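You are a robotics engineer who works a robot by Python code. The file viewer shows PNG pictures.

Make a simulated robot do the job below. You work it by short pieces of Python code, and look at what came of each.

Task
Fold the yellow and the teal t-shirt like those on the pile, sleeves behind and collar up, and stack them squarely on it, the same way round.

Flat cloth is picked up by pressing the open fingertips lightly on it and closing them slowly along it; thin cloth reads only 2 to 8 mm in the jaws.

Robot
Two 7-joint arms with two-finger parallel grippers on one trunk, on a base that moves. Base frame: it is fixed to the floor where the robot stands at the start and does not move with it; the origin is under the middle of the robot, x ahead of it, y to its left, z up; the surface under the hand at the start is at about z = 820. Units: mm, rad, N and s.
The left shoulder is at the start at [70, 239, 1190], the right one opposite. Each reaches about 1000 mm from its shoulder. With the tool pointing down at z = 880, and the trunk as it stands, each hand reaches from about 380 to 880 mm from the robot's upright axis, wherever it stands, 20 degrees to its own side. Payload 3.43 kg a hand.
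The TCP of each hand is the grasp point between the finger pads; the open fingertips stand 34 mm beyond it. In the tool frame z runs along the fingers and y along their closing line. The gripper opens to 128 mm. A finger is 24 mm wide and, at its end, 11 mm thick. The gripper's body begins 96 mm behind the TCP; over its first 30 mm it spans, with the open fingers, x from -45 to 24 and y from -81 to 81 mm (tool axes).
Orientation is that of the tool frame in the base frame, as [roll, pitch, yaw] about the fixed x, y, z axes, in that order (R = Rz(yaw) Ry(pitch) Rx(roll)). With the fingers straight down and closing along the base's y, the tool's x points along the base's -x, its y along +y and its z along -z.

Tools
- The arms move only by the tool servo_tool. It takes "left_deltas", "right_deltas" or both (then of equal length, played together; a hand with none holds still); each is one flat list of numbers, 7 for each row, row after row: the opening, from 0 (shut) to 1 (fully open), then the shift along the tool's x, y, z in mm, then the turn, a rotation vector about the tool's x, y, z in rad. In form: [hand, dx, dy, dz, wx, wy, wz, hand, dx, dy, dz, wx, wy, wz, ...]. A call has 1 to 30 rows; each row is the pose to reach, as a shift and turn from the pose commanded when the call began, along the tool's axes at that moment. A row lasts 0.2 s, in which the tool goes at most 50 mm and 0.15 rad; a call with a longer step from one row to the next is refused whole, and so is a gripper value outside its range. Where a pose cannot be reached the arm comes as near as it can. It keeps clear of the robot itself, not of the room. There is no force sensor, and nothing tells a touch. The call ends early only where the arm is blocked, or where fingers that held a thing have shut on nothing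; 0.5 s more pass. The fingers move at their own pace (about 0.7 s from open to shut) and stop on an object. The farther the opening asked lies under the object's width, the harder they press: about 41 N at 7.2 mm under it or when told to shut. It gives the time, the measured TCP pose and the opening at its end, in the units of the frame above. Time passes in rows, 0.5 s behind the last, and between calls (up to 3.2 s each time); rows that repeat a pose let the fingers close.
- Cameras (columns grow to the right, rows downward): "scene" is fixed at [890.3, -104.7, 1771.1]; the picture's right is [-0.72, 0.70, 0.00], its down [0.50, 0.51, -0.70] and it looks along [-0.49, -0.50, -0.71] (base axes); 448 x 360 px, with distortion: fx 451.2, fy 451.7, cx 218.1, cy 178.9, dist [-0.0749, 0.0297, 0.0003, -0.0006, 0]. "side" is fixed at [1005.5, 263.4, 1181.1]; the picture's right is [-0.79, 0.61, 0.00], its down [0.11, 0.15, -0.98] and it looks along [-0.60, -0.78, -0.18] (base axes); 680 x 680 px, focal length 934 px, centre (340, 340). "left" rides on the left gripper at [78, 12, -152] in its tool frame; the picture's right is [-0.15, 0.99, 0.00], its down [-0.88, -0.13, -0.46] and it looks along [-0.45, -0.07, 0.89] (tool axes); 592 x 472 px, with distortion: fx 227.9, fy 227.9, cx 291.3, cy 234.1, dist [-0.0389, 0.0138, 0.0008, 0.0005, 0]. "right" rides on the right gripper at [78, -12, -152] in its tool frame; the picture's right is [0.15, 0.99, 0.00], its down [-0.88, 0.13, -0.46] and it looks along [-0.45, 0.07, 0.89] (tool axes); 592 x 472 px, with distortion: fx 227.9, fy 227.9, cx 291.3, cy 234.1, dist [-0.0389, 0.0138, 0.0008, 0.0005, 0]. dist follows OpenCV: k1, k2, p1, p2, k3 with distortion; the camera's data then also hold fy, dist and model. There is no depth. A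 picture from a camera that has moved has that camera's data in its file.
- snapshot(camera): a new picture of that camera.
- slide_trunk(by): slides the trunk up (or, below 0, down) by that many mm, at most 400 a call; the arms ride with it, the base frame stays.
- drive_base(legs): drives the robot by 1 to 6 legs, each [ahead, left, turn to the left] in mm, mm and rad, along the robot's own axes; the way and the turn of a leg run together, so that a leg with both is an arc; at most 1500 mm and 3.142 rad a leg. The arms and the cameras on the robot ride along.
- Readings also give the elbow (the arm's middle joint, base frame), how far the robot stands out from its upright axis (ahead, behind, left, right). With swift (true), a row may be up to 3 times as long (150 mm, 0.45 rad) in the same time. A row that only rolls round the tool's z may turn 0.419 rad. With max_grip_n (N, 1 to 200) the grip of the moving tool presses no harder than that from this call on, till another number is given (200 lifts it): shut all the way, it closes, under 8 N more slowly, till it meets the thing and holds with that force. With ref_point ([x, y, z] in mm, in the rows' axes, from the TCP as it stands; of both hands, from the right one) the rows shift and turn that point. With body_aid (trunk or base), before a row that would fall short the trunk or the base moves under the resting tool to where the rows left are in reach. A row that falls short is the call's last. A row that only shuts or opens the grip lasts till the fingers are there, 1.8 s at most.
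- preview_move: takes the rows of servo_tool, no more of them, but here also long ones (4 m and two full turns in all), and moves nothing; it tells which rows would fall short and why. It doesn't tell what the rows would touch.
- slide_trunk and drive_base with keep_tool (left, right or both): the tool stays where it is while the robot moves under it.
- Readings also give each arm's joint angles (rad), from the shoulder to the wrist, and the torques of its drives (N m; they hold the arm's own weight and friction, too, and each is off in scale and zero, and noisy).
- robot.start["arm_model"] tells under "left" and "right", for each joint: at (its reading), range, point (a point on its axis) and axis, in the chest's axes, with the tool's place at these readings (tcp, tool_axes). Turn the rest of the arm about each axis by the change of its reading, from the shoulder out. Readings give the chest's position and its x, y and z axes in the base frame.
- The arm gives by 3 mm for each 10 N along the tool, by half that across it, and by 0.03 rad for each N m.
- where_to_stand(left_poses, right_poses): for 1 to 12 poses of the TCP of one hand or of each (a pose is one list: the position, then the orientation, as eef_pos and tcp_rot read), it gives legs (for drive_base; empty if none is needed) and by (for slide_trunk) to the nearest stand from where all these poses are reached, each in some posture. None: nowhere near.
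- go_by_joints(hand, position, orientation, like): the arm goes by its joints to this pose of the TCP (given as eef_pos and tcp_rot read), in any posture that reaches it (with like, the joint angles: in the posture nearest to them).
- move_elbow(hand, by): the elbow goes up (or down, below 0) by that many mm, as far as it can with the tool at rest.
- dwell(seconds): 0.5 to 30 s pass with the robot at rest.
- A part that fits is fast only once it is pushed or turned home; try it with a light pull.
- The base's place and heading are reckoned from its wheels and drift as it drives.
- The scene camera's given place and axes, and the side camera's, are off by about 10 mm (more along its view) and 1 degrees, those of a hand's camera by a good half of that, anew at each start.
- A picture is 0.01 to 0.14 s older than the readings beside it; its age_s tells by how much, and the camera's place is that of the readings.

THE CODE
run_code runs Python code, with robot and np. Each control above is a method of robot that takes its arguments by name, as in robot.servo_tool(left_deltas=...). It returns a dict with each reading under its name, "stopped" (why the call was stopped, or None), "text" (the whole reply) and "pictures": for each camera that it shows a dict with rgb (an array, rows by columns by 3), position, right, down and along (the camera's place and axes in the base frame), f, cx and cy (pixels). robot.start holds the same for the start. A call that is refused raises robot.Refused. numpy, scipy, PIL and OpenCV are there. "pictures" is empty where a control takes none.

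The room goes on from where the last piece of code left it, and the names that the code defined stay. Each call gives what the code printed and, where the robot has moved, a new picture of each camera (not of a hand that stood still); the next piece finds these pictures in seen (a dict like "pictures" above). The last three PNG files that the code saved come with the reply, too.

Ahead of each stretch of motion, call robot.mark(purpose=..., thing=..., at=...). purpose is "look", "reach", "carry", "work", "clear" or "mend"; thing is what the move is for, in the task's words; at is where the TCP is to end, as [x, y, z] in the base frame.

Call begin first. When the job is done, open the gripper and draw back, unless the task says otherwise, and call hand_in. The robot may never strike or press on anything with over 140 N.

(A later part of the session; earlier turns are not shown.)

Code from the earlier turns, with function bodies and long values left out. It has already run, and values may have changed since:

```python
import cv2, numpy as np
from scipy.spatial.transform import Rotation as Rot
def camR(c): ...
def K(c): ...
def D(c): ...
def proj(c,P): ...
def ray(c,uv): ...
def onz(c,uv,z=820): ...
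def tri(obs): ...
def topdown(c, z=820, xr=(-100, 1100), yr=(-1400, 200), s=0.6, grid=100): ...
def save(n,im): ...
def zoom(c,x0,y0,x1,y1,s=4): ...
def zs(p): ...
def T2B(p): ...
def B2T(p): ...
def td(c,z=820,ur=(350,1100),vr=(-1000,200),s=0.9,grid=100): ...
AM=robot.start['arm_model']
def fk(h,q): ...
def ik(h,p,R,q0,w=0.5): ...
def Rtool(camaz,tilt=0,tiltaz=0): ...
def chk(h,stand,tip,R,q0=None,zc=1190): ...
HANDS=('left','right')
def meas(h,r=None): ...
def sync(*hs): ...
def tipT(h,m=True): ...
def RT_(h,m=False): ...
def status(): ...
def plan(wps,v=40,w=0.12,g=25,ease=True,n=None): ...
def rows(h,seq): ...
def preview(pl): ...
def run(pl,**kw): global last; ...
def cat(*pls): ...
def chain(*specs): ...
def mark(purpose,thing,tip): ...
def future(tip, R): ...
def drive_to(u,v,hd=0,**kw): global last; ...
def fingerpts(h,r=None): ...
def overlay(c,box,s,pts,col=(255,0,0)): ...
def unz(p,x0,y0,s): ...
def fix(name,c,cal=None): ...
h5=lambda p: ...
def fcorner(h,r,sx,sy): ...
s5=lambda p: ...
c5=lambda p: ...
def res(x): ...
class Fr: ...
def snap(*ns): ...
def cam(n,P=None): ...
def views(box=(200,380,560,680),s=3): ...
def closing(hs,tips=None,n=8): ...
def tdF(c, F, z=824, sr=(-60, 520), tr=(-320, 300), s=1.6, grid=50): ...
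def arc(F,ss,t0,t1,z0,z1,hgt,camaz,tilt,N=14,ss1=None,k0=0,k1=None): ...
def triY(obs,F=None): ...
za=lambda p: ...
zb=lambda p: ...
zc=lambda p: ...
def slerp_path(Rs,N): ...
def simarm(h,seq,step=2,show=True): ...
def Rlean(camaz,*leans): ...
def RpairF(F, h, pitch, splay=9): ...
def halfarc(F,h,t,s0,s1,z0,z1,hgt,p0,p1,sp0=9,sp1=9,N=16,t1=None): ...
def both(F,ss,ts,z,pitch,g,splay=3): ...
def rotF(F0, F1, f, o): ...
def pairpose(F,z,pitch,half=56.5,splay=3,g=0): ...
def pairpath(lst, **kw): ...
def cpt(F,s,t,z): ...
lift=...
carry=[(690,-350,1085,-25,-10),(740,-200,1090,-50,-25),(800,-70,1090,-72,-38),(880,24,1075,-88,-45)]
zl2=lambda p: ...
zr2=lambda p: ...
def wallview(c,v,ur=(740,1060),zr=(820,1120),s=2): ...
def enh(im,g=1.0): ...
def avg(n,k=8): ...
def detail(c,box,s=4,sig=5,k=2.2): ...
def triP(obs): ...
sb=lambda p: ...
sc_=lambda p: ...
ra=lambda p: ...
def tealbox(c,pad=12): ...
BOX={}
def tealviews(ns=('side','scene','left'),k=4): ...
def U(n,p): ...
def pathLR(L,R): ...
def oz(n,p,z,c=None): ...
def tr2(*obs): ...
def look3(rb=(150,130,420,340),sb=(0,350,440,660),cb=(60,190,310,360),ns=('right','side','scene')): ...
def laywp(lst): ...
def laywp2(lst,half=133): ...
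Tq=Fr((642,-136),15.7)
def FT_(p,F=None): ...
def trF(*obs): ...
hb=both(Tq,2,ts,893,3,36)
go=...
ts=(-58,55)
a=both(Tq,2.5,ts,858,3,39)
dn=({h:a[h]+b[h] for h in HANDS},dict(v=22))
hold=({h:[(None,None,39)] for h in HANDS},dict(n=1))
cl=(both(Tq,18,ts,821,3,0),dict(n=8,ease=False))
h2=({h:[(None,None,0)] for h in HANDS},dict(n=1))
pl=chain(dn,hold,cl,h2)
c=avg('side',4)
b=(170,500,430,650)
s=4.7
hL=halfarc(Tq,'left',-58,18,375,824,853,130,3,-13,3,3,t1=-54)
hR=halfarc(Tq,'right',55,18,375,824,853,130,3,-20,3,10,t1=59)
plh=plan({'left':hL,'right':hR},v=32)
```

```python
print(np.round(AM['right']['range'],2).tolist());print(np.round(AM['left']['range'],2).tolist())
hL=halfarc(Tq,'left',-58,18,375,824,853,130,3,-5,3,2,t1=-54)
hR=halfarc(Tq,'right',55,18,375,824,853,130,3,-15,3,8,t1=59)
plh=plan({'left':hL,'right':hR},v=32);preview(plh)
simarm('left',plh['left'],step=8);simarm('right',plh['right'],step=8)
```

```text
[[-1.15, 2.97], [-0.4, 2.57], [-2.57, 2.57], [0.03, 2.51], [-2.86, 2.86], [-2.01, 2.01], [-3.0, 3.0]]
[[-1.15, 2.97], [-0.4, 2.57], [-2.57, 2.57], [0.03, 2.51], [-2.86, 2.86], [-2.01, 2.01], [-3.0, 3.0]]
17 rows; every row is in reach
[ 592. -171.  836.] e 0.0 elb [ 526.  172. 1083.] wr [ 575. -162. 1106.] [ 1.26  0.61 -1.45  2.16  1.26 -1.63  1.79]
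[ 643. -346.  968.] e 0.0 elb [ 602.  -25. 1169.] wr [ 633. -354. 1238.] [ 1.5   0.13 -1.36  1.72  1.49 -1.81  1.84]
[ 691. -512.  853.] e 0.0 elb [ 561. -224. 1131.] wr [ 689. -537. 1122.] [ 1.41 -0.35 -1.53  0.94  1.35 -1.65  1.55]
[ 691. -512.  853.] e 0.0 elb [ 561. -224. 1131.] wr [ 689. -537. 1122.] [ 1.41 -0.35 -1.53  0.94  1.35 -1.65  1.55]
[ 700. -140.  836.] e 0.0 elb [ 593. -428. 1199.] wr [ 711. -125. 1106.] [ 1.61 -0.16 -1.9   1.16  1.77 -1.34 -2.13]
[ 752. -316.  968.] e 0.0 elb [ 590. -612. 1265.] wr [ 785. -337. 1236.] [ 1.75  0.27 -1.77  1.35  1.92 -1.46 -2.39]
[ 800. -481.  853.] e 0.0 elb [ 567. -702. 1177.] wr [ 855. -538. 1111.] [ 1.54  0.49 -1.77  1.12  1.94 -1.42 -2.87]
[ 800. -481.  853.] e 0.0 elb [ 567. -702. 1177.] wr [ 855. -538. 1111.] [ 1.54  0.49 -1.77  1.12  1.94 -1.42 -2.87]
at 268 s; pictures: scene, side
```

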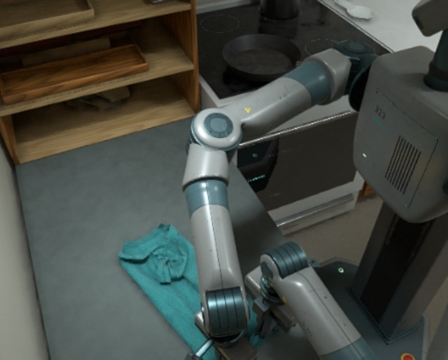

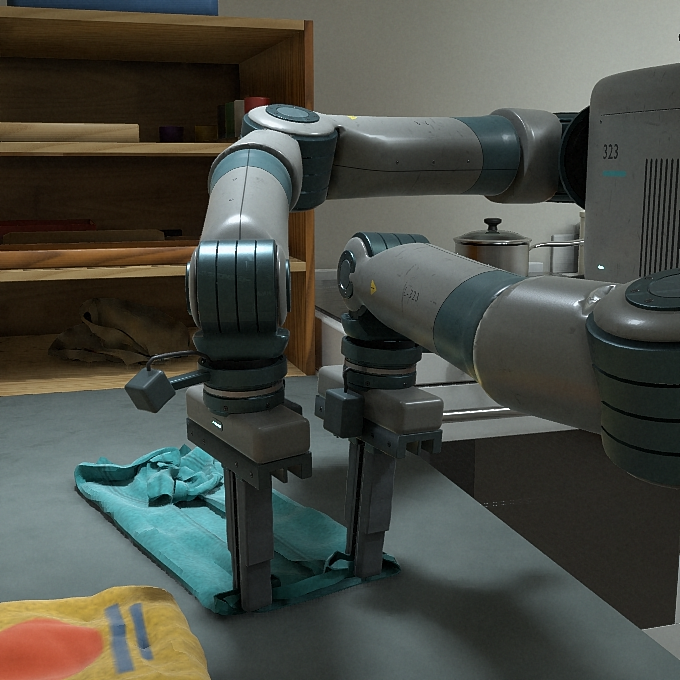

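```python
hL=halfarc(Tq,'left',-58,18,375,824,853,130,3,-3,3,3,t1=-54)
hR=halfarc(Tq,'right',55,18,375,824,853,130,3,-24,3,12,t1=59)
hR=[(p,R@Rot.from_rotvec([0,0,np.radians(12)*(k+1)/len(hR)]).as_matrix(),g) for k,(p,R,g) in enumerate(hR)]
plh=plan({'left':hL,'right':hR},v=32);preview(plh)
simarm('left',plh['left'],step=4);simarm('right',plh['right'],step=4)
```

```text
17 rows; every row is in reach
[ 592. -171.  837.] e 0.0 elb [ 525.  172. 1083.] wr [ 574. -162. 1106.] [ 1.26  0.61 -1.45  2.16  1.26 -1.63  1.79]
[ 611. -235.  934.] e 0.0 elb [ 574.   98. 1143.] wr [ 595. -234. 1204.] [ 1.43  0.42 -1.37  2.05  1.47 -1.75  1.87]
[ 643. -347.  968.] e 0.0 elb [ 602.  -21. 1172.] wr [ 630. -351. 1238.] [ 1.51  0.14 -1.37  1.73  1.49 -1.79  1.85]
[ 676. -459.  939.] e 0.0 elb [ 593. -141. 1170.] wr [ 664. -469. 1209.] [ 1.5  -0.14 -1.44  1.32  1.42 -1.73  1.72]
[ 691. -512.  853.] e 0.0 elb [ 566. -211. 1130.] wr [ 682. -529. 1122.] [ 1.41 -0.31 -1.53  1.01  1.34 -1.62  1.59]
[ 691. -512.  853.] e 0.0 elb [ 566. -211. 1130.] wr [ 682. -529. 1122.] [ 1.41 -0.31 -1.53  1.01  1.34 -1.62  1.59]
[ 700. -140.  837.] e 0.0 elb [ 593. -429. 1199.] wr [ 712. -126. 1106.] [ 1.61 -0.16 -1.9   1.16  1.78 -1.34 -2.12]
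[ 719. -205.  934.] e 0.0 elb [ 601. -519. 1250.] wr [ 751. -220. 1202.] [ 1.72  0.06 -1.79  1.29  1.9  -1.4  -2.18]
[ 752. -316.  968.] e 0.0 elb [ 590. -620. 1254.] wr [ 800. -355. 1231.] [ 1.72  0.29 -1.74  1.31  1.98 -1.47 -2.35]
[ 785. -428.  939.] e 0.0 elb [ 574. -685. 1219.] wr [ 850. -491. 1194.] [ 1.64  0.45 -1.72  1.17  2.02 -1.52 -2.6 ]
[ 800. -481.  853.] e 0.0 elb [ 572. -687. 1156.] wr [ 883. -569. 1094.] [ 1.48  0.46 -1.71  0.91  2.06 -1.53 -2.84]
[ 800. -481.  853.] e 0.0 elb [ 572. -687. 1156.] wr [ 883. -569. 1094.] [ 1.48  0.46 -1.71  0.91  2.06 -1.53 -2.84]
at 268 s; pictures: scene, side
```

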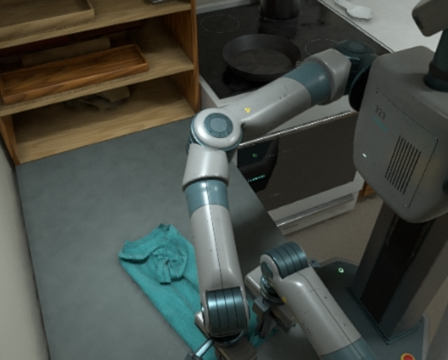

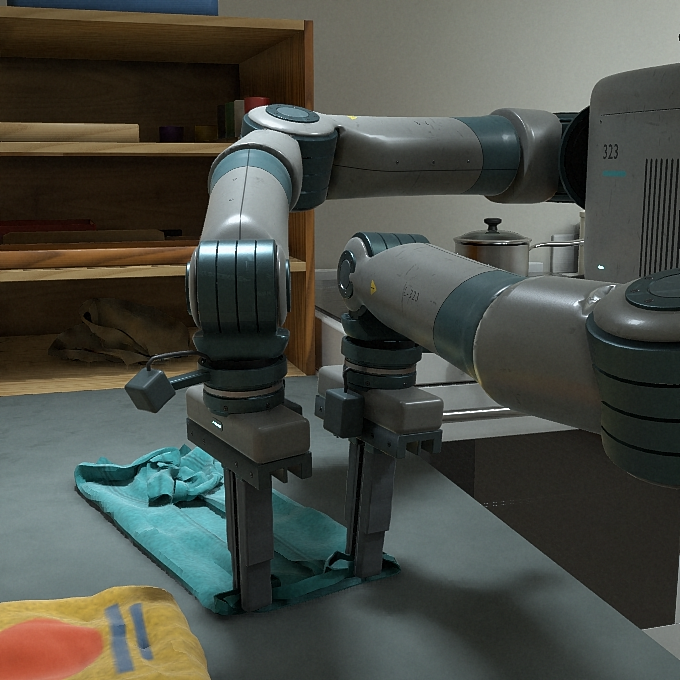

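```python
mark('work','teal t-shirt hem',Tq(375,59,853))
run(plan({'left':hL[:8],'right':hR[:8]},v=32));status();snap()
c=avg('side',2);b=(40,330,420,600);s=3.2;BOX['side']=(b[0],b[1],s);save('a',detail(c,b,s,sig=7,k=1.8))
```

```text
left tip [ 641.2 -341.2  968.6] cmd [ 641.3 -340.3  968.5] w 4.5 z [ 0.05  0.01 -1.  ] x [-0.96 -0.27 -0.05] elb [ 602.  -10. 1194.] 
    q [1.56, 0.176, -1.429, 1.789, 1.534, -1.719, 1.874] tq [35.6, 0.79, 10.56, -2.2, -0.19, 0.48, -0.23]
right tip [ 749.6 -310.7  969. ] cmd [ 750.  -309.7  968.5] w 3.8 z [-0.18  0.14 -0.97] x [ 0.97  0.19 -0.15] elb [ 591. -619. 1259.] 
    q [1.738, 0.279, -1.747, 1.332, 1.979, -1.459, -2.316] tq [29.34, -0.62, 8.7, -1.83, 0.17, -0.01, 0.03]
t 270.5 stopped None chest [ 111. -293. 1193.]
at 271 s; pictures: scene, right, left, side, a.png
```

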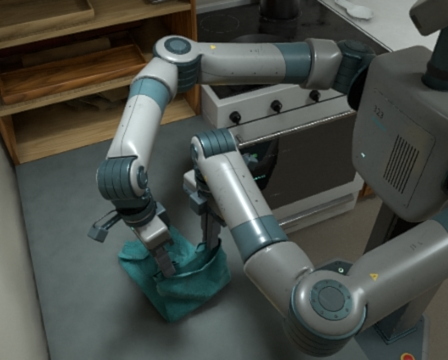

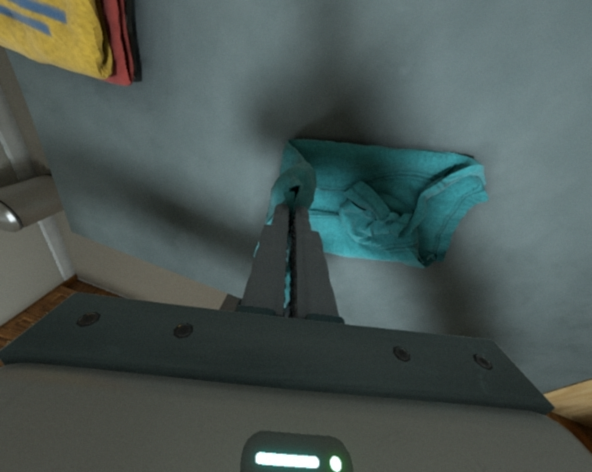

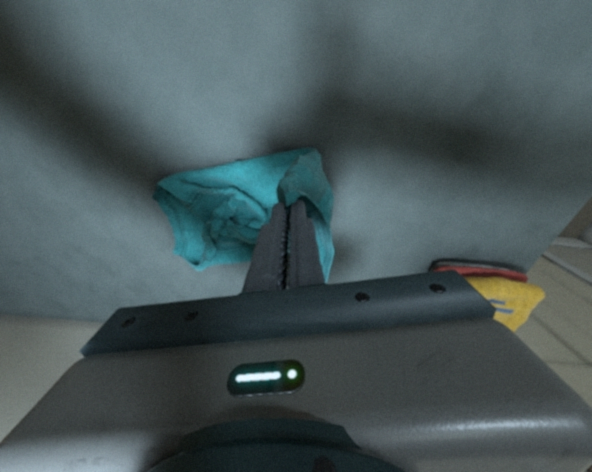

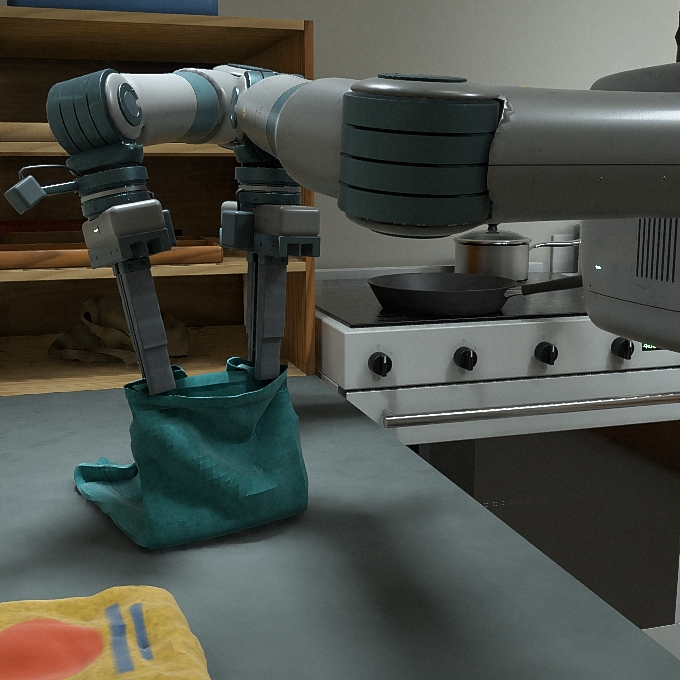

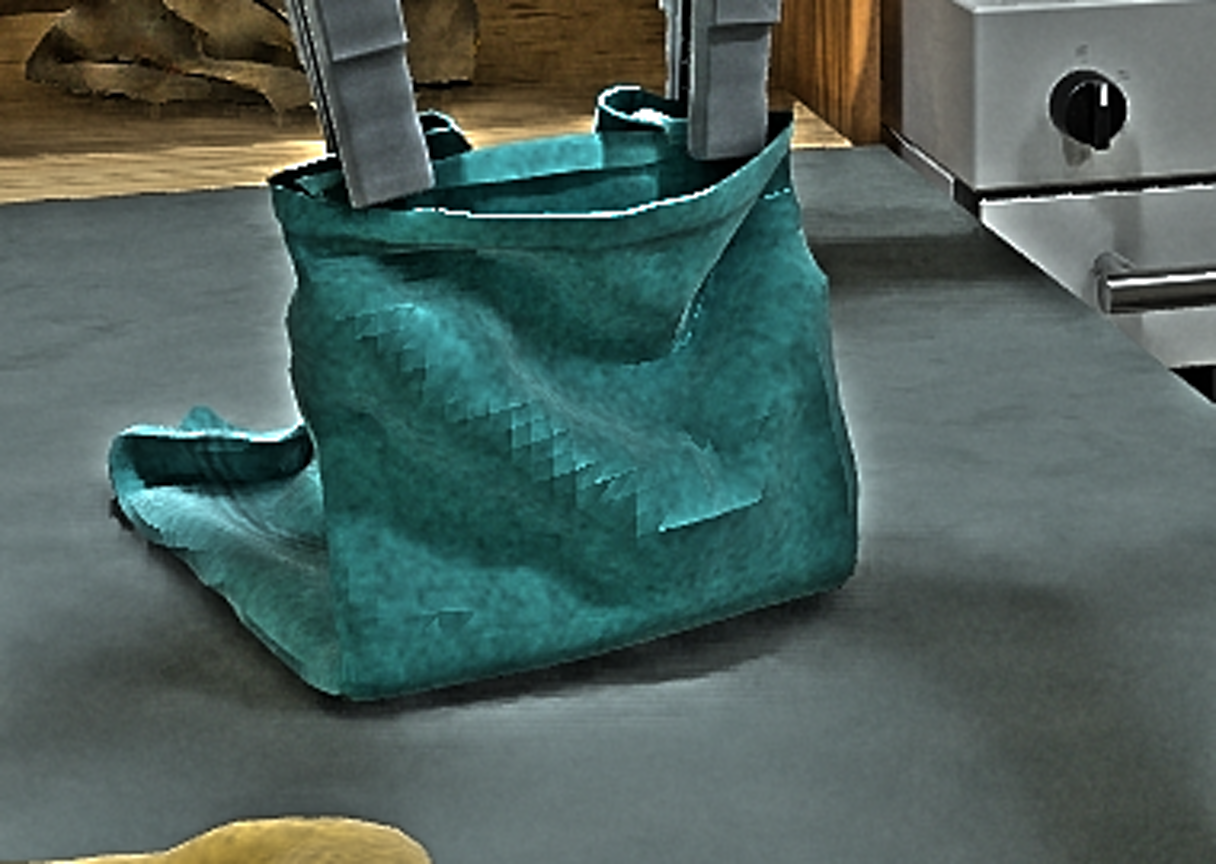

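```python
run(plan({'left':hL[8:],'right':hR[8:]},v=30));status();snap()
c=avg('side',3);b=(30,400,350,580);s=3.8;BOX['side']=(b[0],b[1],s);save('a',detail(c,b,s,sig=7,k=1.8))
save('b',tdF(avg('right',3),Tq,838,(140,470),(-130,140),3.2,25))
save('c',tdF(avg('left',3),Tq,838,(140,470),(-130,140),3.2,25))
```

```text
left tip [ 691.6 -514.   853. ] cmd [ 691.5 -511.6  853. ] w 4.5 z [ 0.04  0.06 -1.  ] x [-0.96 -0.26 -0.05] elb [ 572. -207. 1139.] 
    q [1.431, -0.291, -1.566, 1.065, 1.375, -1.595, 1.625] tq [35.04, -1.28, 8.6, -1.71, -0.34, 0.21, -0.41]
right tip [ 800.5 -481.6  853.4] cmd [ 800.3 -481.   853. ] w 3.8 z [-0.31  0.33 -0.89] x [ 0.95  0.16 -0.27] elb [ 571. -698. 1161.] 
    q [1.497, 0.471, -1.723, 0.967, 2.066, -1.51, -2.812] tq [29.79, 0.41, 7.69, -0.7, 0.59, 0.0, -0.12]
t 274.1 stopped None chest [ 111. -296. 1194.]
at 274 s; pictures: scene, right, left, side, a.png, b.png, c.png
```

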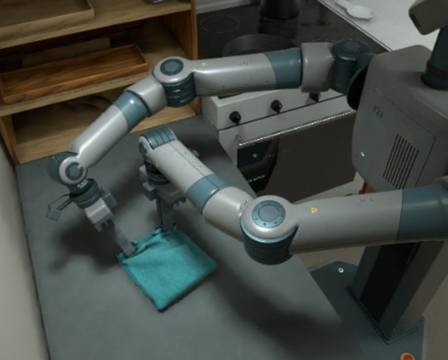

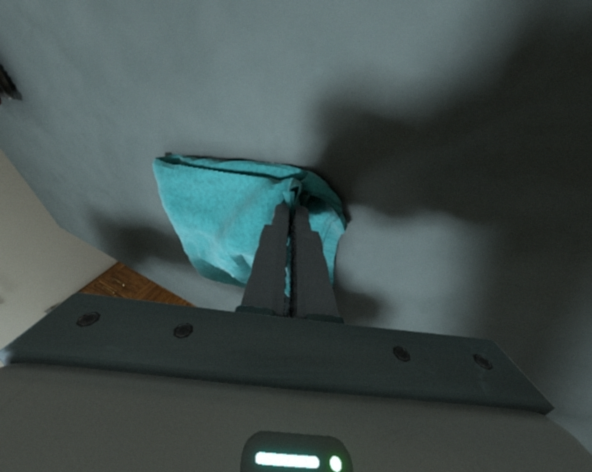

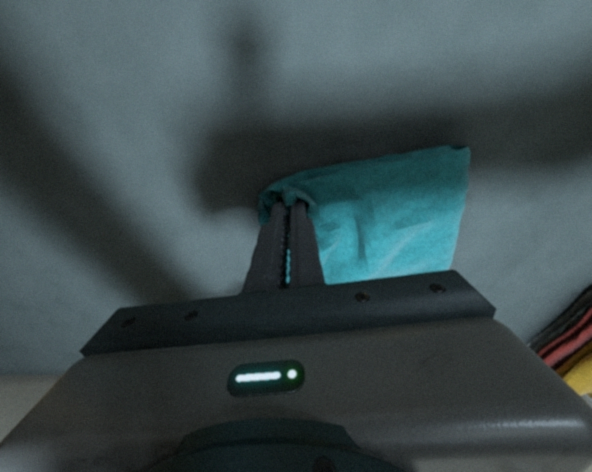

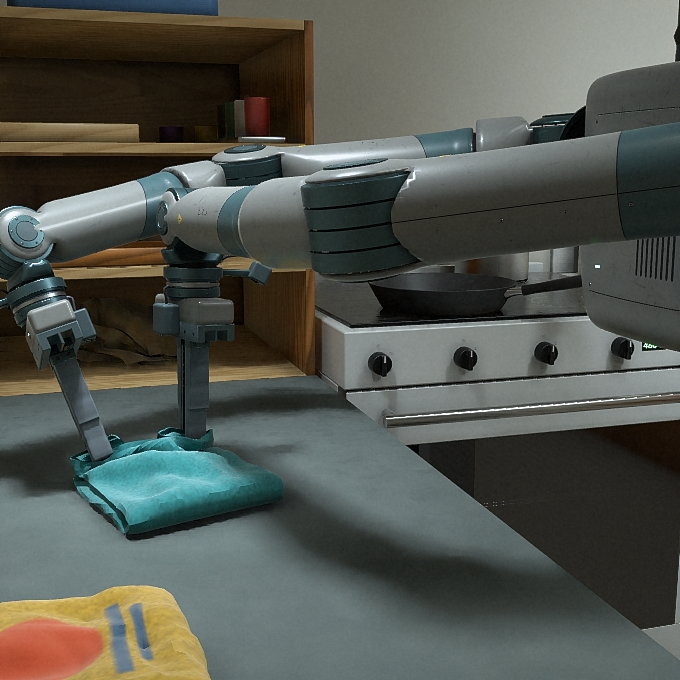

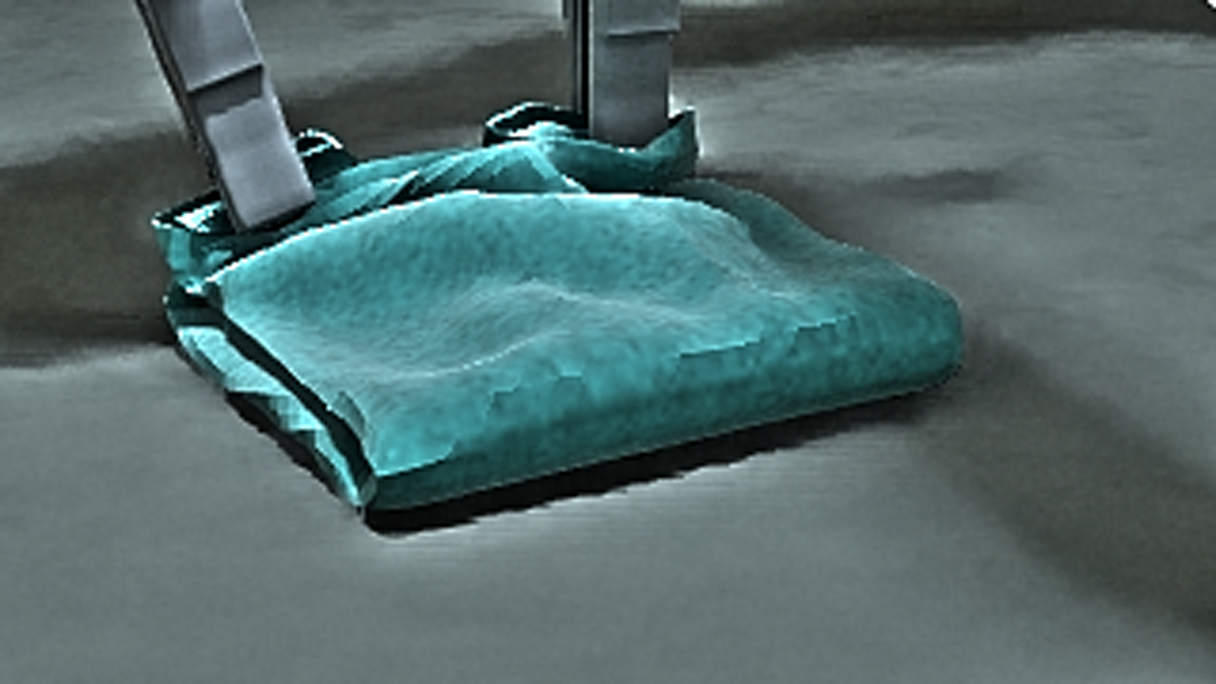

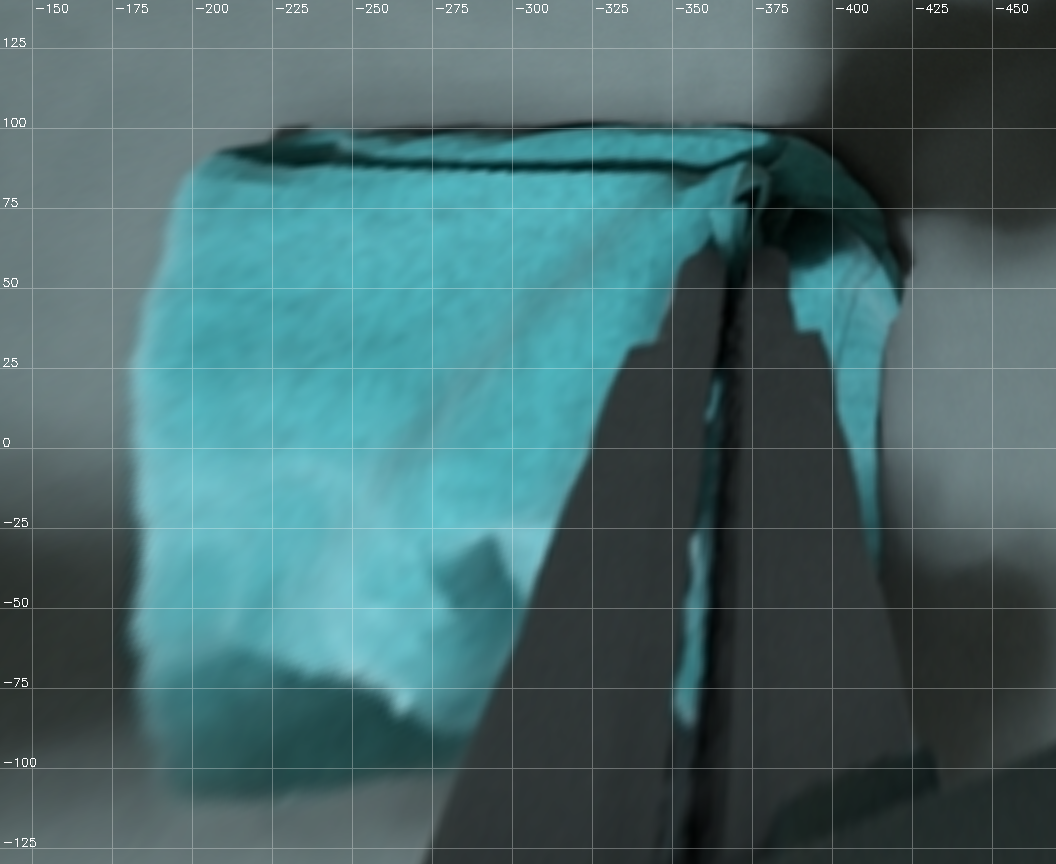

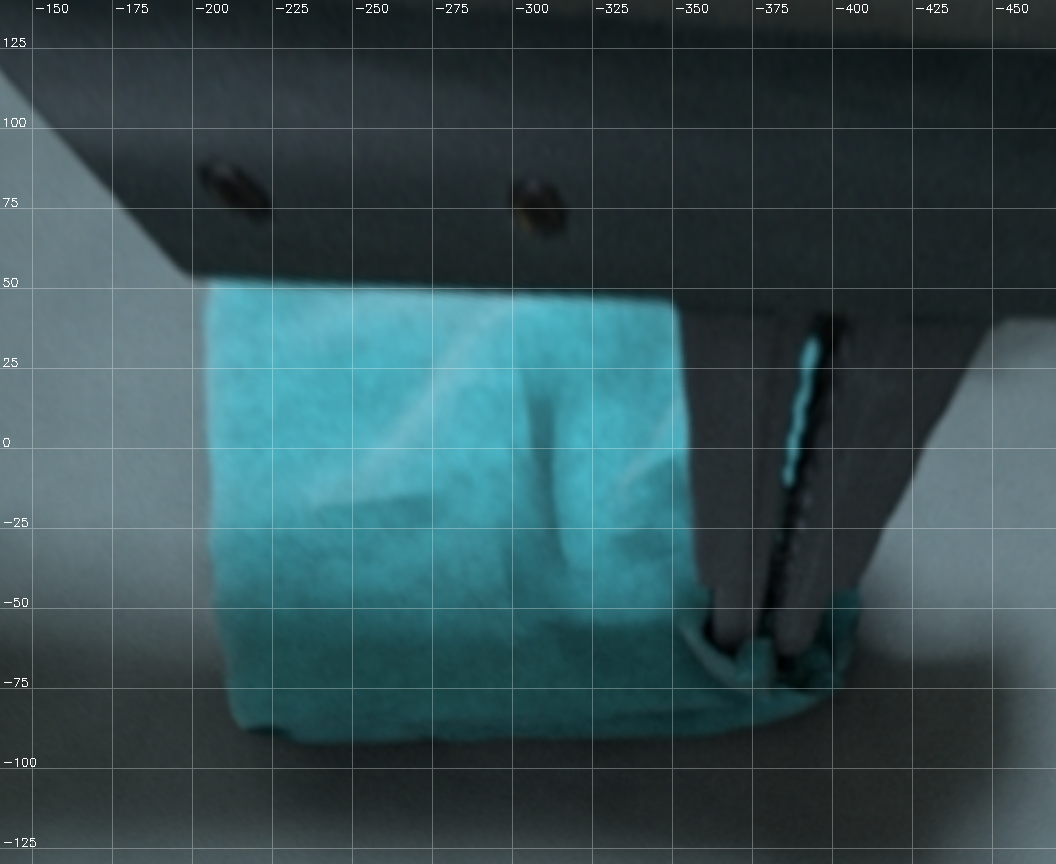

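```python
RL0=RT_('left');RR0=RT_('right');zl=RL0[:,2];zr=RR0[:,2]
pL=Tq(383,-54,855);pR=Tq(383,59,855)
rel=({'left':[(pL,None,20)],'right':[(pR,None,20)]},dict(n=2,ease=False))
ts=(-55,58)
hb=both(Tq,222,ts,915,6,42,splay=4)
go=({'left':[(pL-zl*50+Tq.s*3,None,20),(Tq(320,-55,925),RpairF(Tq,'left',1,3),30),hb['left'][0]],
     'right':[(pR-zr*52,None,20),(Tq(325,62,925),RpairF(Tq,'right',-12,9)@Rot.from_rotvec([0,0,0.12]).as_matrix(),30),hb['right'][0]]},dict(v=35,w=0.13))
pl=chain(rel,go);preview(pl)
simarm('left',pl['left'],step=3);simarm('right',pl['right'],step=3)
```

```text
11 rows; every row is in reach
[ 693. -515.  854.] e 0.0 elb [ 570. -214. 1138.] wr [ 683. -533. 1123.] [ 1.43 -0.31 -1.57  1.02  1.38 -1.59  1.6 ]
[ 693. -525.  901.] e 0.0 elb [ 569. -224. 1166.] wr [ 683. -542. 1170.] [ 1.49 -0.33 -1.52  0.99  1.42 -1.65  1.59]
[ 675. -457.  925.] e 0.0 elb [ 599. -125. 1167.] wr [ 660. -456. 1194.] [ 1.5  -0.09 -1.47  1.4   1.43 -1.65  1.75]
[ 653. -378.  916.] e 0.0 elb [ 602.  -24. 1150.] wr [ 629. -359. 1185.] [ 1.46  0.14 -1.46  1.75  1.38 -1.62  1.86]
[ 649. -365.  915.] e 0.0 elb [ 600.   -7. 1147.] wr [ 623. -343. 1183.] [ 1.45  0.18 -1.46  1.79  1.38 -1.61  1.87]
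[ 801. -485.  854.] e 0.0 elb [ 574. -692. 1158.] wr [ 884. -573. 1095.] [ 1.49  0.46 -1.72  0.92  2.07 -1.53 -2.84]
[ 817. -504.  898.] e 0.0 elb [ 578. -687. 1179.] wr [ 900. -593. 1139.] [ 1.55  0.44 -1.71  0.83  2.09 -1.62 -2.89]
[ 789. -430.  925.] e 0.0 elb [ 580. -679. 1221.] wr [ 844. -471. 1186.] [ 1.65  0.43 -1.76  1.2   1.95 -1.5  -2.57]
[ 762. -348.  916.] e 0.0 elb [ 598. -604. 1247.] wr [ 780. -326. 1185.] [ 1.72  0.24 -1.84  1.37  1.78 -1.47 -2.31]
[ 758. -334.  915.] e 0.0 elb [ 600. -587. 1250.] wr [ 768. -302. 1183.] [ 1.72  0.2  -1.86  1.38  1.76 -1.48 -2.28]
at 274 s; pictures: scene, side
```

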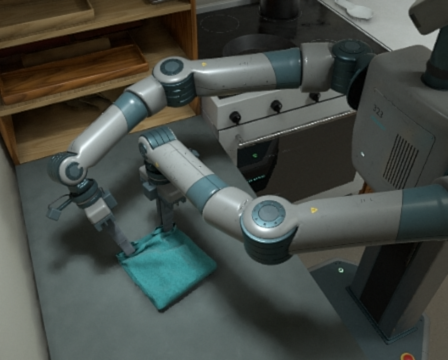

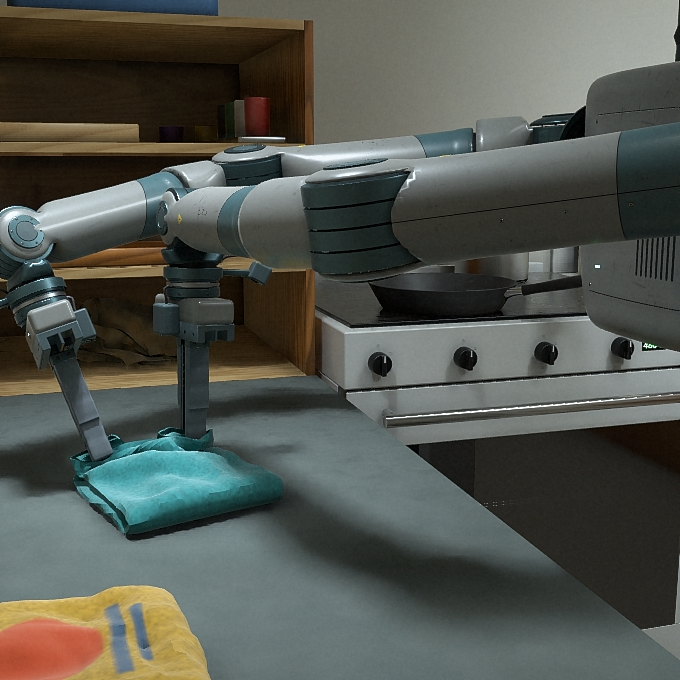

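```python
mark('reach','folded teal t-shirt',Tq(222,58,915))
run(pl);status();snap()
c=avg('side',6);b=(40,410,320,560);s=4.4;BOX['side']=(b[0],b[1],s);save('a',detail(c,b,s,sig=7,k=1.8))
save('b',tdF(avg('right',4),Tq,838,(160,470),(-130,140),3.4,25))
save('c',tdF(avg('left',4),Tq,838,(160,470),(-130,140),3.4,25))
```

```text
left tip [ 649.  -365.3  915.1] cmd [ 649.1 -364.6  915. ] w 40.5 z [ 0.1  -0.08 -0.99] x [-0.96 -0.28 -0.07] elb [ 600.   -7. 1154.] 
    q [1.473, 0.182, -1.471, 1.808, 1.391, -1.599, 1.888] tq [37.36, 0.89, 11.13, -0.94, -0.1, 0.5, -0.41]
right tip [ 758.2 -334.5  915.3] cmd [ 757.9 -334.   915. ] w 40.8 z [-0.04 -0.12 -0.99] x [ 0.96  0.26 -0.07] elb [ 597. -587. 1257.] 
    q [1.745, 0.202, -1.878, 1.393, 1.777, -1.464, -2.271] tq [28.12, 0.42, 8.98, -2.19, -0.08, -0.12, -0.03]
t 277.5 stopped None chest [ 111. -294. 1192.]
at 277 s; pictures: scene, right, left, side, a.png, b.png, c.png
```

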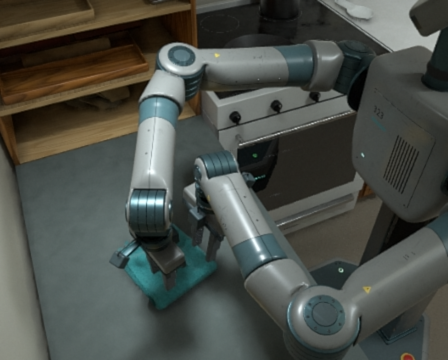

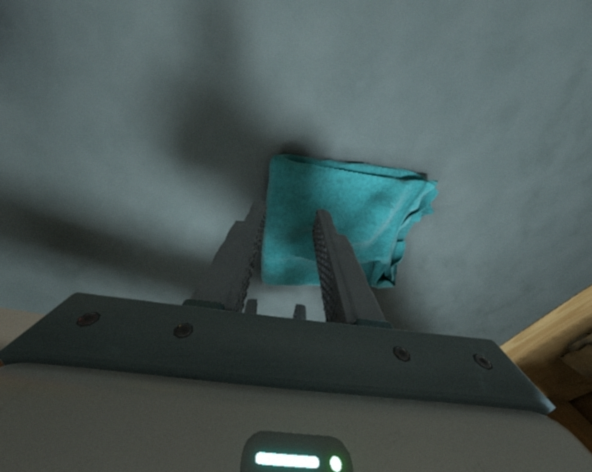

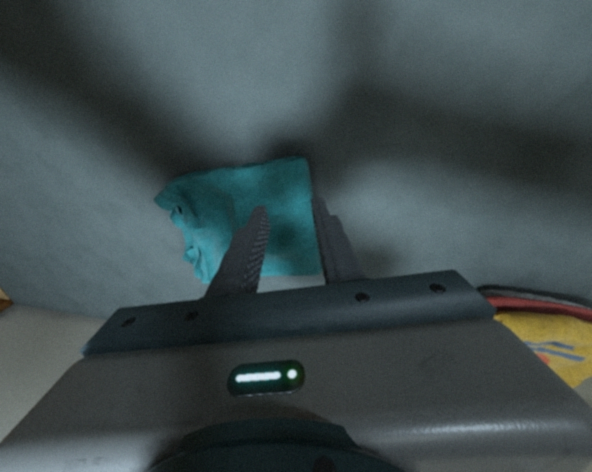

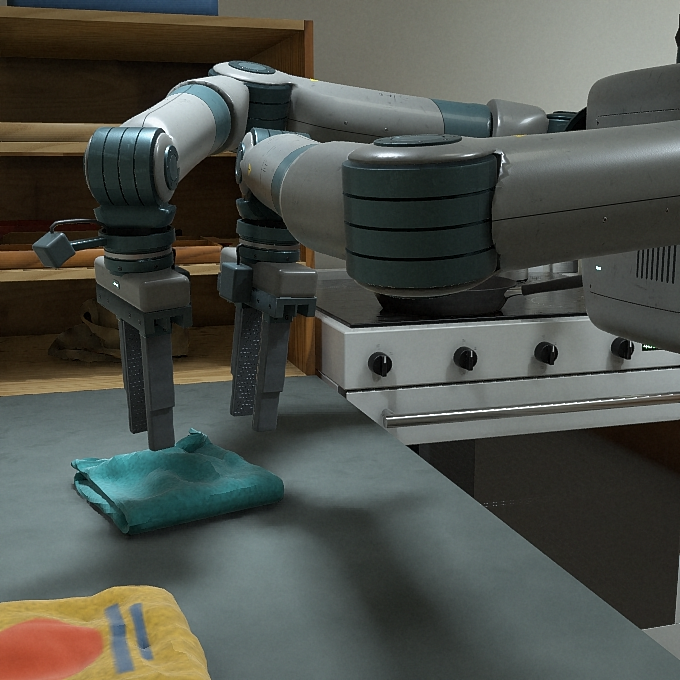

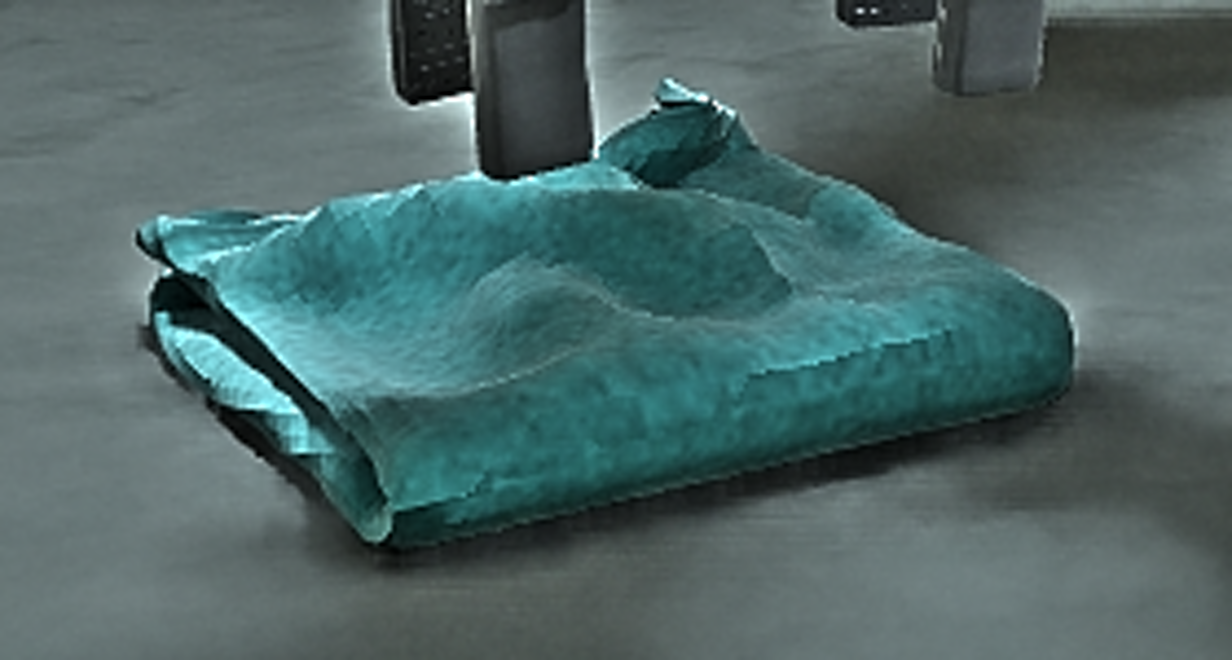

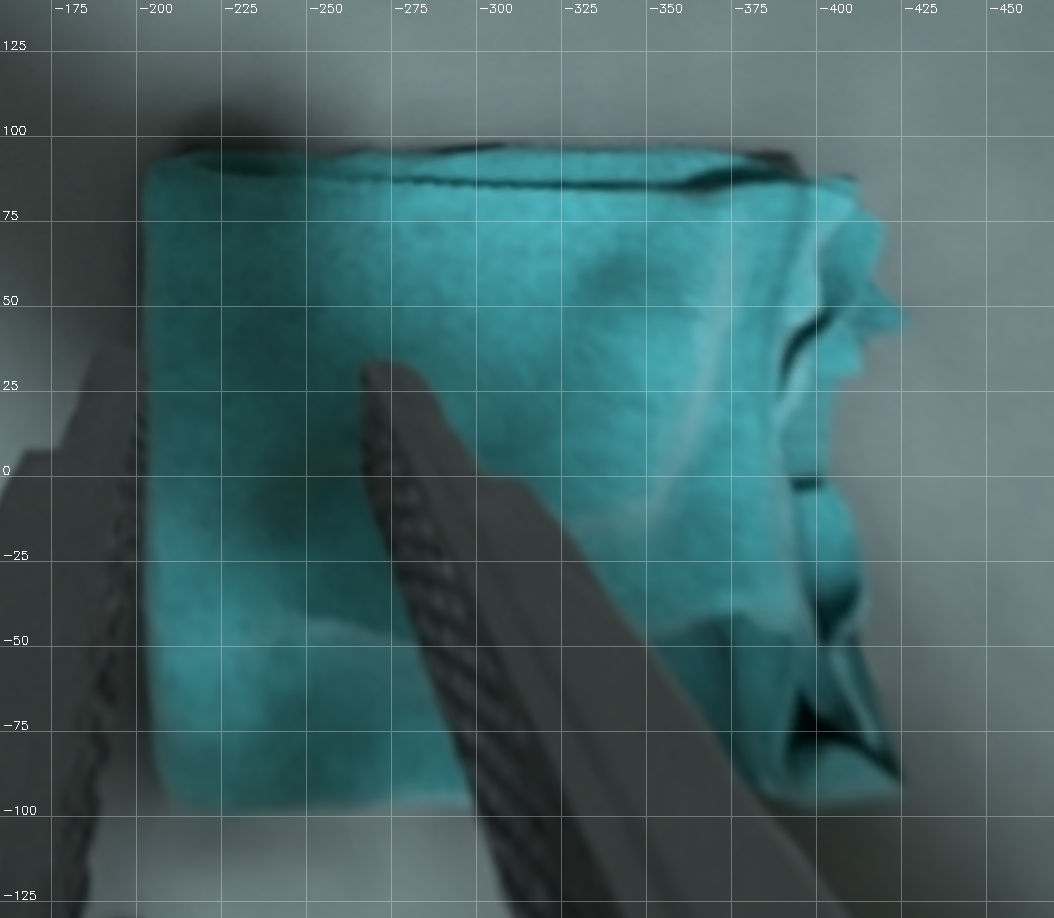

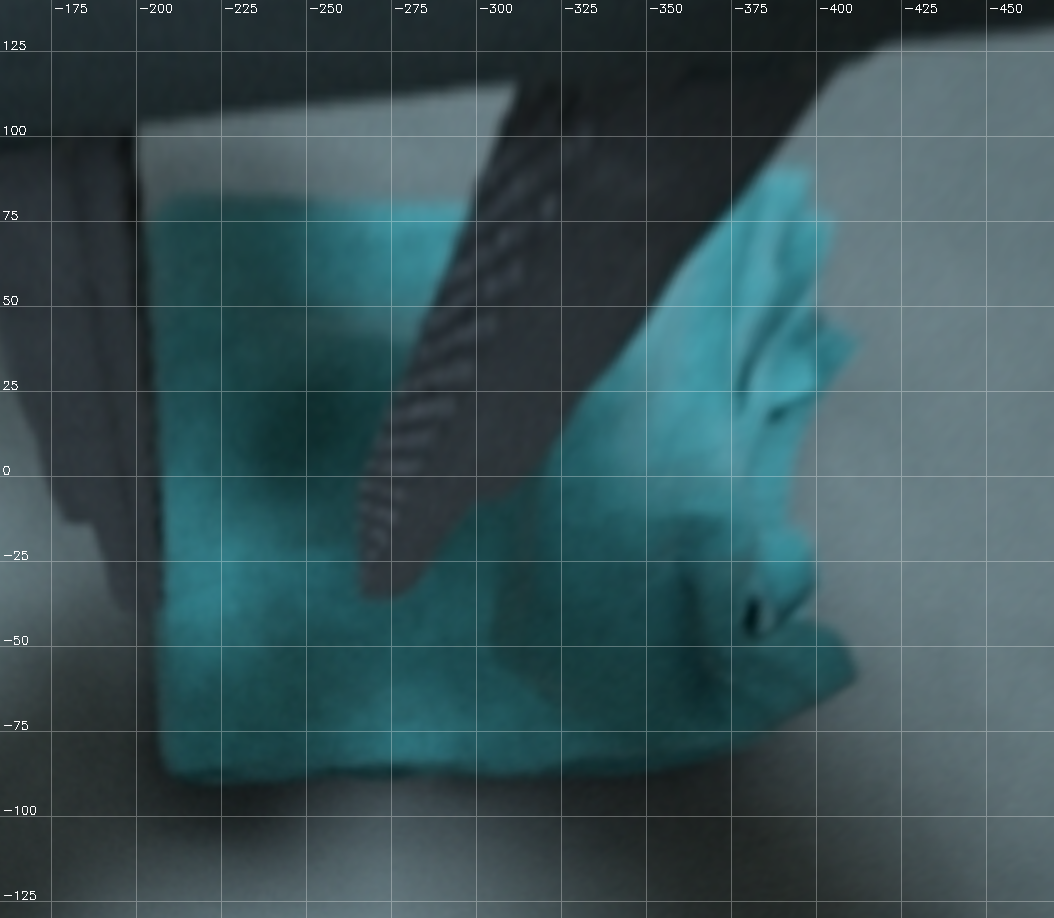

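```python
ts=(-56,58)
a=both(Tq,219,ts,868,6,42);b=both(Tq,219,ts,821.5,6,42)
dn=({h:a[h]+b[h] for h in HANDS},dict(v=22))
hold=({h:[(None,None,42)] for h in HANDS},dict(n=1))
cl=(both(Tq,234,ts,823.5,6,0),dict(n=8,ease=False))
h2=({h:[(None,None,0)] for h in HANDS},dict(n=1))
pl=chain(dn,hold,cl,h2);preview(pl)
mark('reach','folded teal t-shirt',Tq(234,58,823.5))
run(pl);status();snap()
c=avg('side',4);b=(40,410,320,560);s=4.4;BOX['side']=(b[0],b[1],s);save('a',detail(c,b,s,sig=7,k=1.8))
```

```text
16 rows; every row is in reach
left tip [ 651.1 -374.8  827.8] cmd [ 651.4 -376.4  823.5] w 7.5 z [ 0.08 -0.09 -0.99] x [-0.96 -0.28 -0.05] elb [ 592.  -15. 1100.] 
    q [1.349, 0.162, -1.555, 1.731, 1.267, -1.497, 1.841] tq [29.63, -0.64, 7.94, -1.83, -0.86, 1.52, -0.35]
right tip [ 760.  -341.7  828.1] cmd [ 761.2 -345.6  823.5] w 7.8 z [-0.02 -0.11 -0.99] x [ 0.96  0.27 -0.05] elb [ 602. -590. 1205.] 
    q [1.625, 0.208, -1.934, 1.377, 1.669, -1.346, -2.264] tq [24.44, 3.01, 4.68, -2.75, -1.21, -0.57, -0.08]
t 280.8 stopped None chest [ 108. -292. 1193.]
at 281 s; pictures: scene, right, left, side, a.png
```

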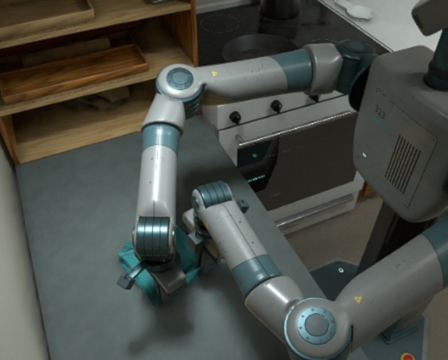

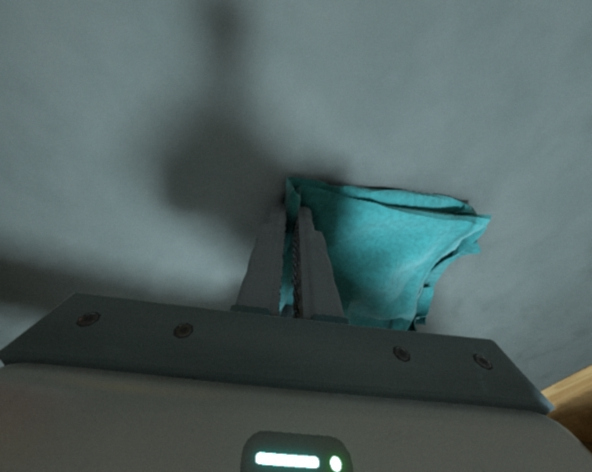

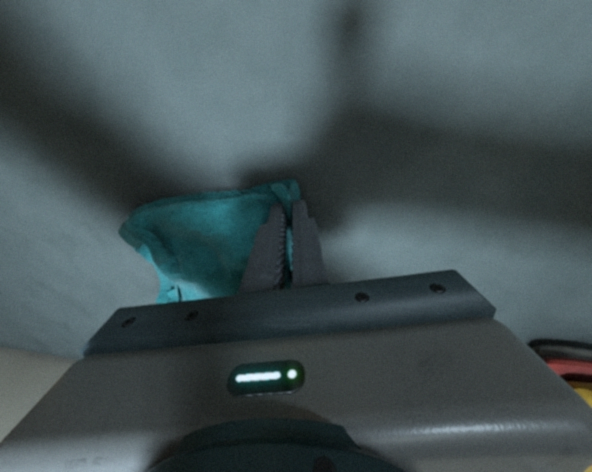

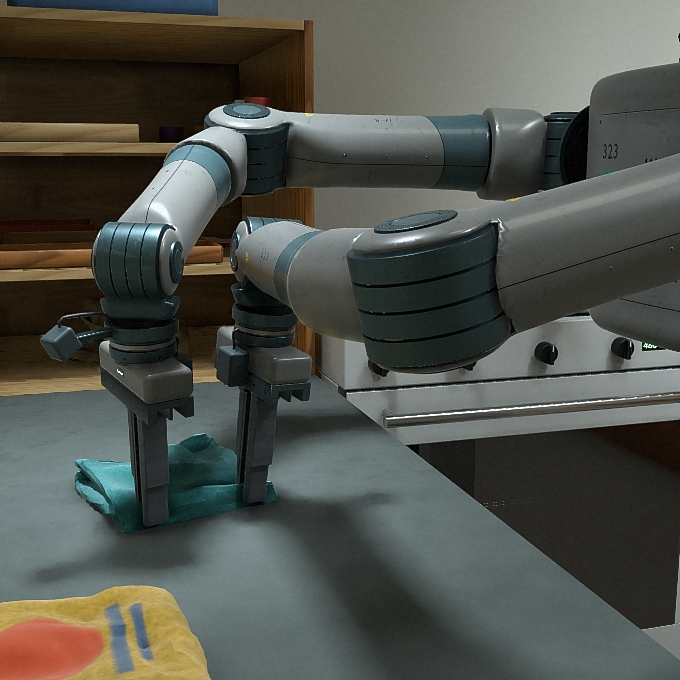

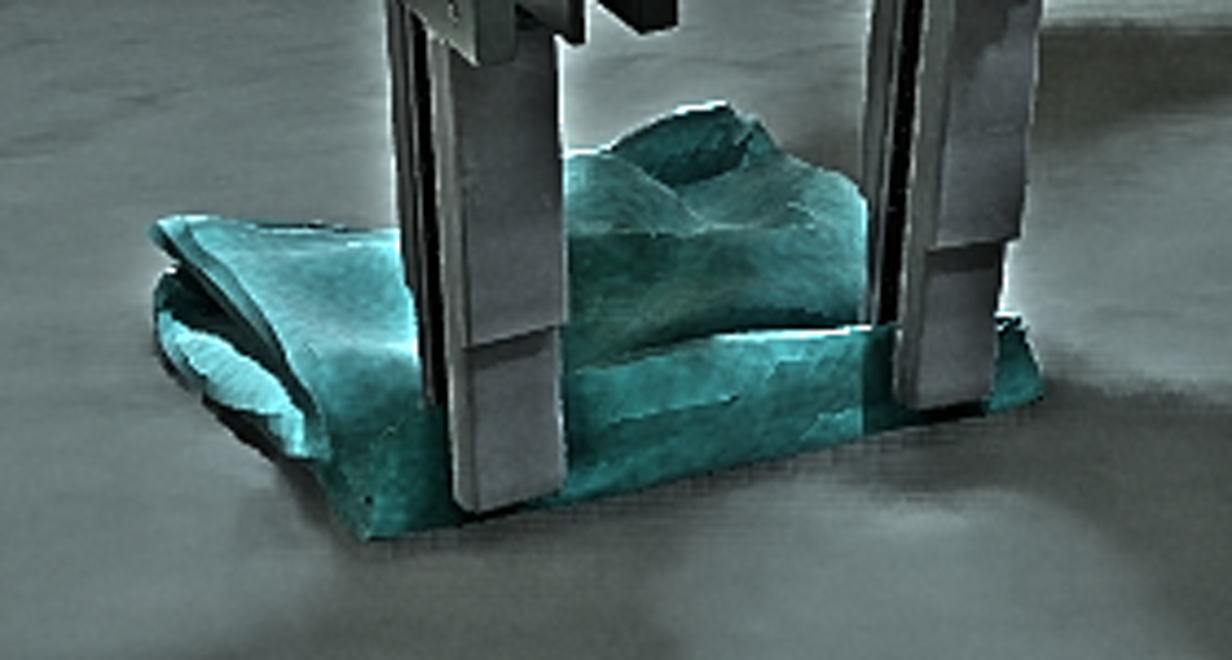

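```python
print(lift);print(carry)
lift2=[(*cpt(Tq,236,1,850),15.7,5),(*cpt(Tq,262,1,925),15.7,3),(*cpt(Tq,290,1,1005),14,0),(712,-420,1075,6,-3)]
carry2=[(700,-360,1105,-18,-10),(740,-210,1114,-48,-24),(800,-70,1114,-73,-36),(860,22,1104,-88,-44)]
pl=plan(pairpath(lift2+carry2,half=57),v=32,w=0.1);print(len(pl['left']))
preview({h:s[:30] for h,s in pl.items()})
simarm('left',pl['left'],step=4);simarm('right',pl['right'],step=4)
```

```text
[(np.float64(671.0977298466819), np.float64(-400.62273222256476), np.float64(825.0), -4.83, 6), (np.float64(670.4241330924492), np.float64(-408.5943234948696), np.float64(900.0), -4.83, 4), (np.float64(667.8981452640764), np.float64(-438.4877907660129), np.float64(990.0), -4.83, 0), (np.float64(666.2141533784945), np.float64(-458.41676894677505), np.float64(1070.0), -4.83, 0)]
[(690, -350, 1085, -25, -10), (740, -200, 1090, -50, -25), (800, -70, 1090, -72, -38), (880, 24, 1075, -88, -45)]
29
29 rows; every row is in reach
[ 652. -378.  839.] e 0.0 elb [ 593.  -21. 1106.] wr [ 631. -357. 1108.] [ 1.36  0.14 -1.55  1.7   1.29 -1.52  1.83]
[ 662. -414.  958.] e 0.0 elb [ 602.  -77. 1184.] wr [ 646. -410. 1228.] [ 1.54  0.01 -1.44  1.55  1.48 -1.68  1.79]
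[ 655. -424. 1076.] e 0.0 elb [ 592. -116. 1263.] wr [ 642. -440. 1345.] [ 1.72 -0.08 -1.35  1.41  1.63 -1.86  1.59]
[ 646. -348. 1103.] e 0.0 elb [ 594.  -61. 1281.] wr [ 620. -387. 1369.] [ 1.76  0.05 -1.33  1.59  1.67 -1.96  1.27]
[ 681. -232. 1111.] e 0.0 elb [ 583.   37. 1289.] wr [ 614. -291. 1366.] [ 1.78  0.28 -1.37  1.8   1.56 -1.99  0.83]
[ 730. -116. 1114.] e 0.0 elb [ 542.  151. 1284.] wr [ 615. -172. 1352.] [ 1.8   0.56 -1.42  1.97  1.37 -1.88  0.33]
[ 791.   -6. 1113.] e 0.0 elb [ 471.  253. 1256.] wr [ 631.  -35. 1329.] [ 1.77  0.86 -1.45  1.99  1.18 -1.59 -0.23]
[ 858.   79. 1104.] e 0.0 elb [ 419.  301. 1225.] wr [ 670.   87. 1298.] [ 1.69  1.03 -1.44  1.82  1.15 -1.22 -0.71]
[ 858.   79. 1104.] e 0.0 elb [ 419.  301. 1225.] wr [ 670.   87. 1298.] [ 1.69  1.03 -1.44  1.82  1.15 -1.22 -0.71]
[ 761. -347.  839.] e 0.0 elb [ 599. -593. 1210.] wr [ 768. -318. 1108.] [ 1.63  0.22 -1.93  1.37  1.68 -1.35 -2.29]
[ 772. -384.  958.] e 0.0 elb [ 582. -641. 1272.] wr [ 783. -373. 1228.] [ 1.78  0.34 -1.83  1.4   1.81 -1.47 -2.38]
[ 768. -413. 1076.] e 0.0 elb [ 556. -676. 1326.] wr [ 783. -427. 1345.] [ 1.92  0.43 -1.75  1.37  1.96 -1.59 -2.31]
[ 755. -380. 1103.] e 0.0 elb [ 544. -690. 1343.] wr [ 756. -427. 1369.] [ 1.97  0.46 -1.74  1.47  2.02 -1.47 -1.88]
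[ 769. -298. 1111.] e 0.0 elb [ 549. -663. 1356.] wr [ 725. -374. 1366.] [ 1.99  0.4  -1.76  1.54  1.93 -1.23 -1.39]
[ 791. -209. 1114.] e 0.0 elb [ 558. -599. 1374.] wr [ 692. -289. 1352.] [ 2.02  0.24 -1.8   1.57  1.72 -1.06 -0.83]
[ 821. -116. 1113.] e 0.0 elb [ 559. -487. 1381.] wr [ 669. -172. 1329.] [ 2.04 -0.02 -1.87  1.42  1.49 -1.05 -0.32]
[ 862.  -35. 1104.] e 0.0 elb [ 540. -362. 1346.] wr [ 675.  -56. 1298.] [ 1.99 -0.33 -1.94  1.04  1.41 -1.12 -0.13]
[ 862.  -35. 1104.] e 0.0 elb [ 540. -362. 1346.] wr [ 675.  -56. 1298.] [ 1.99 -0.33 -1.94  1.04  1.41 -1.12 -0.13]
at 284 s; pictures: scene, side
```

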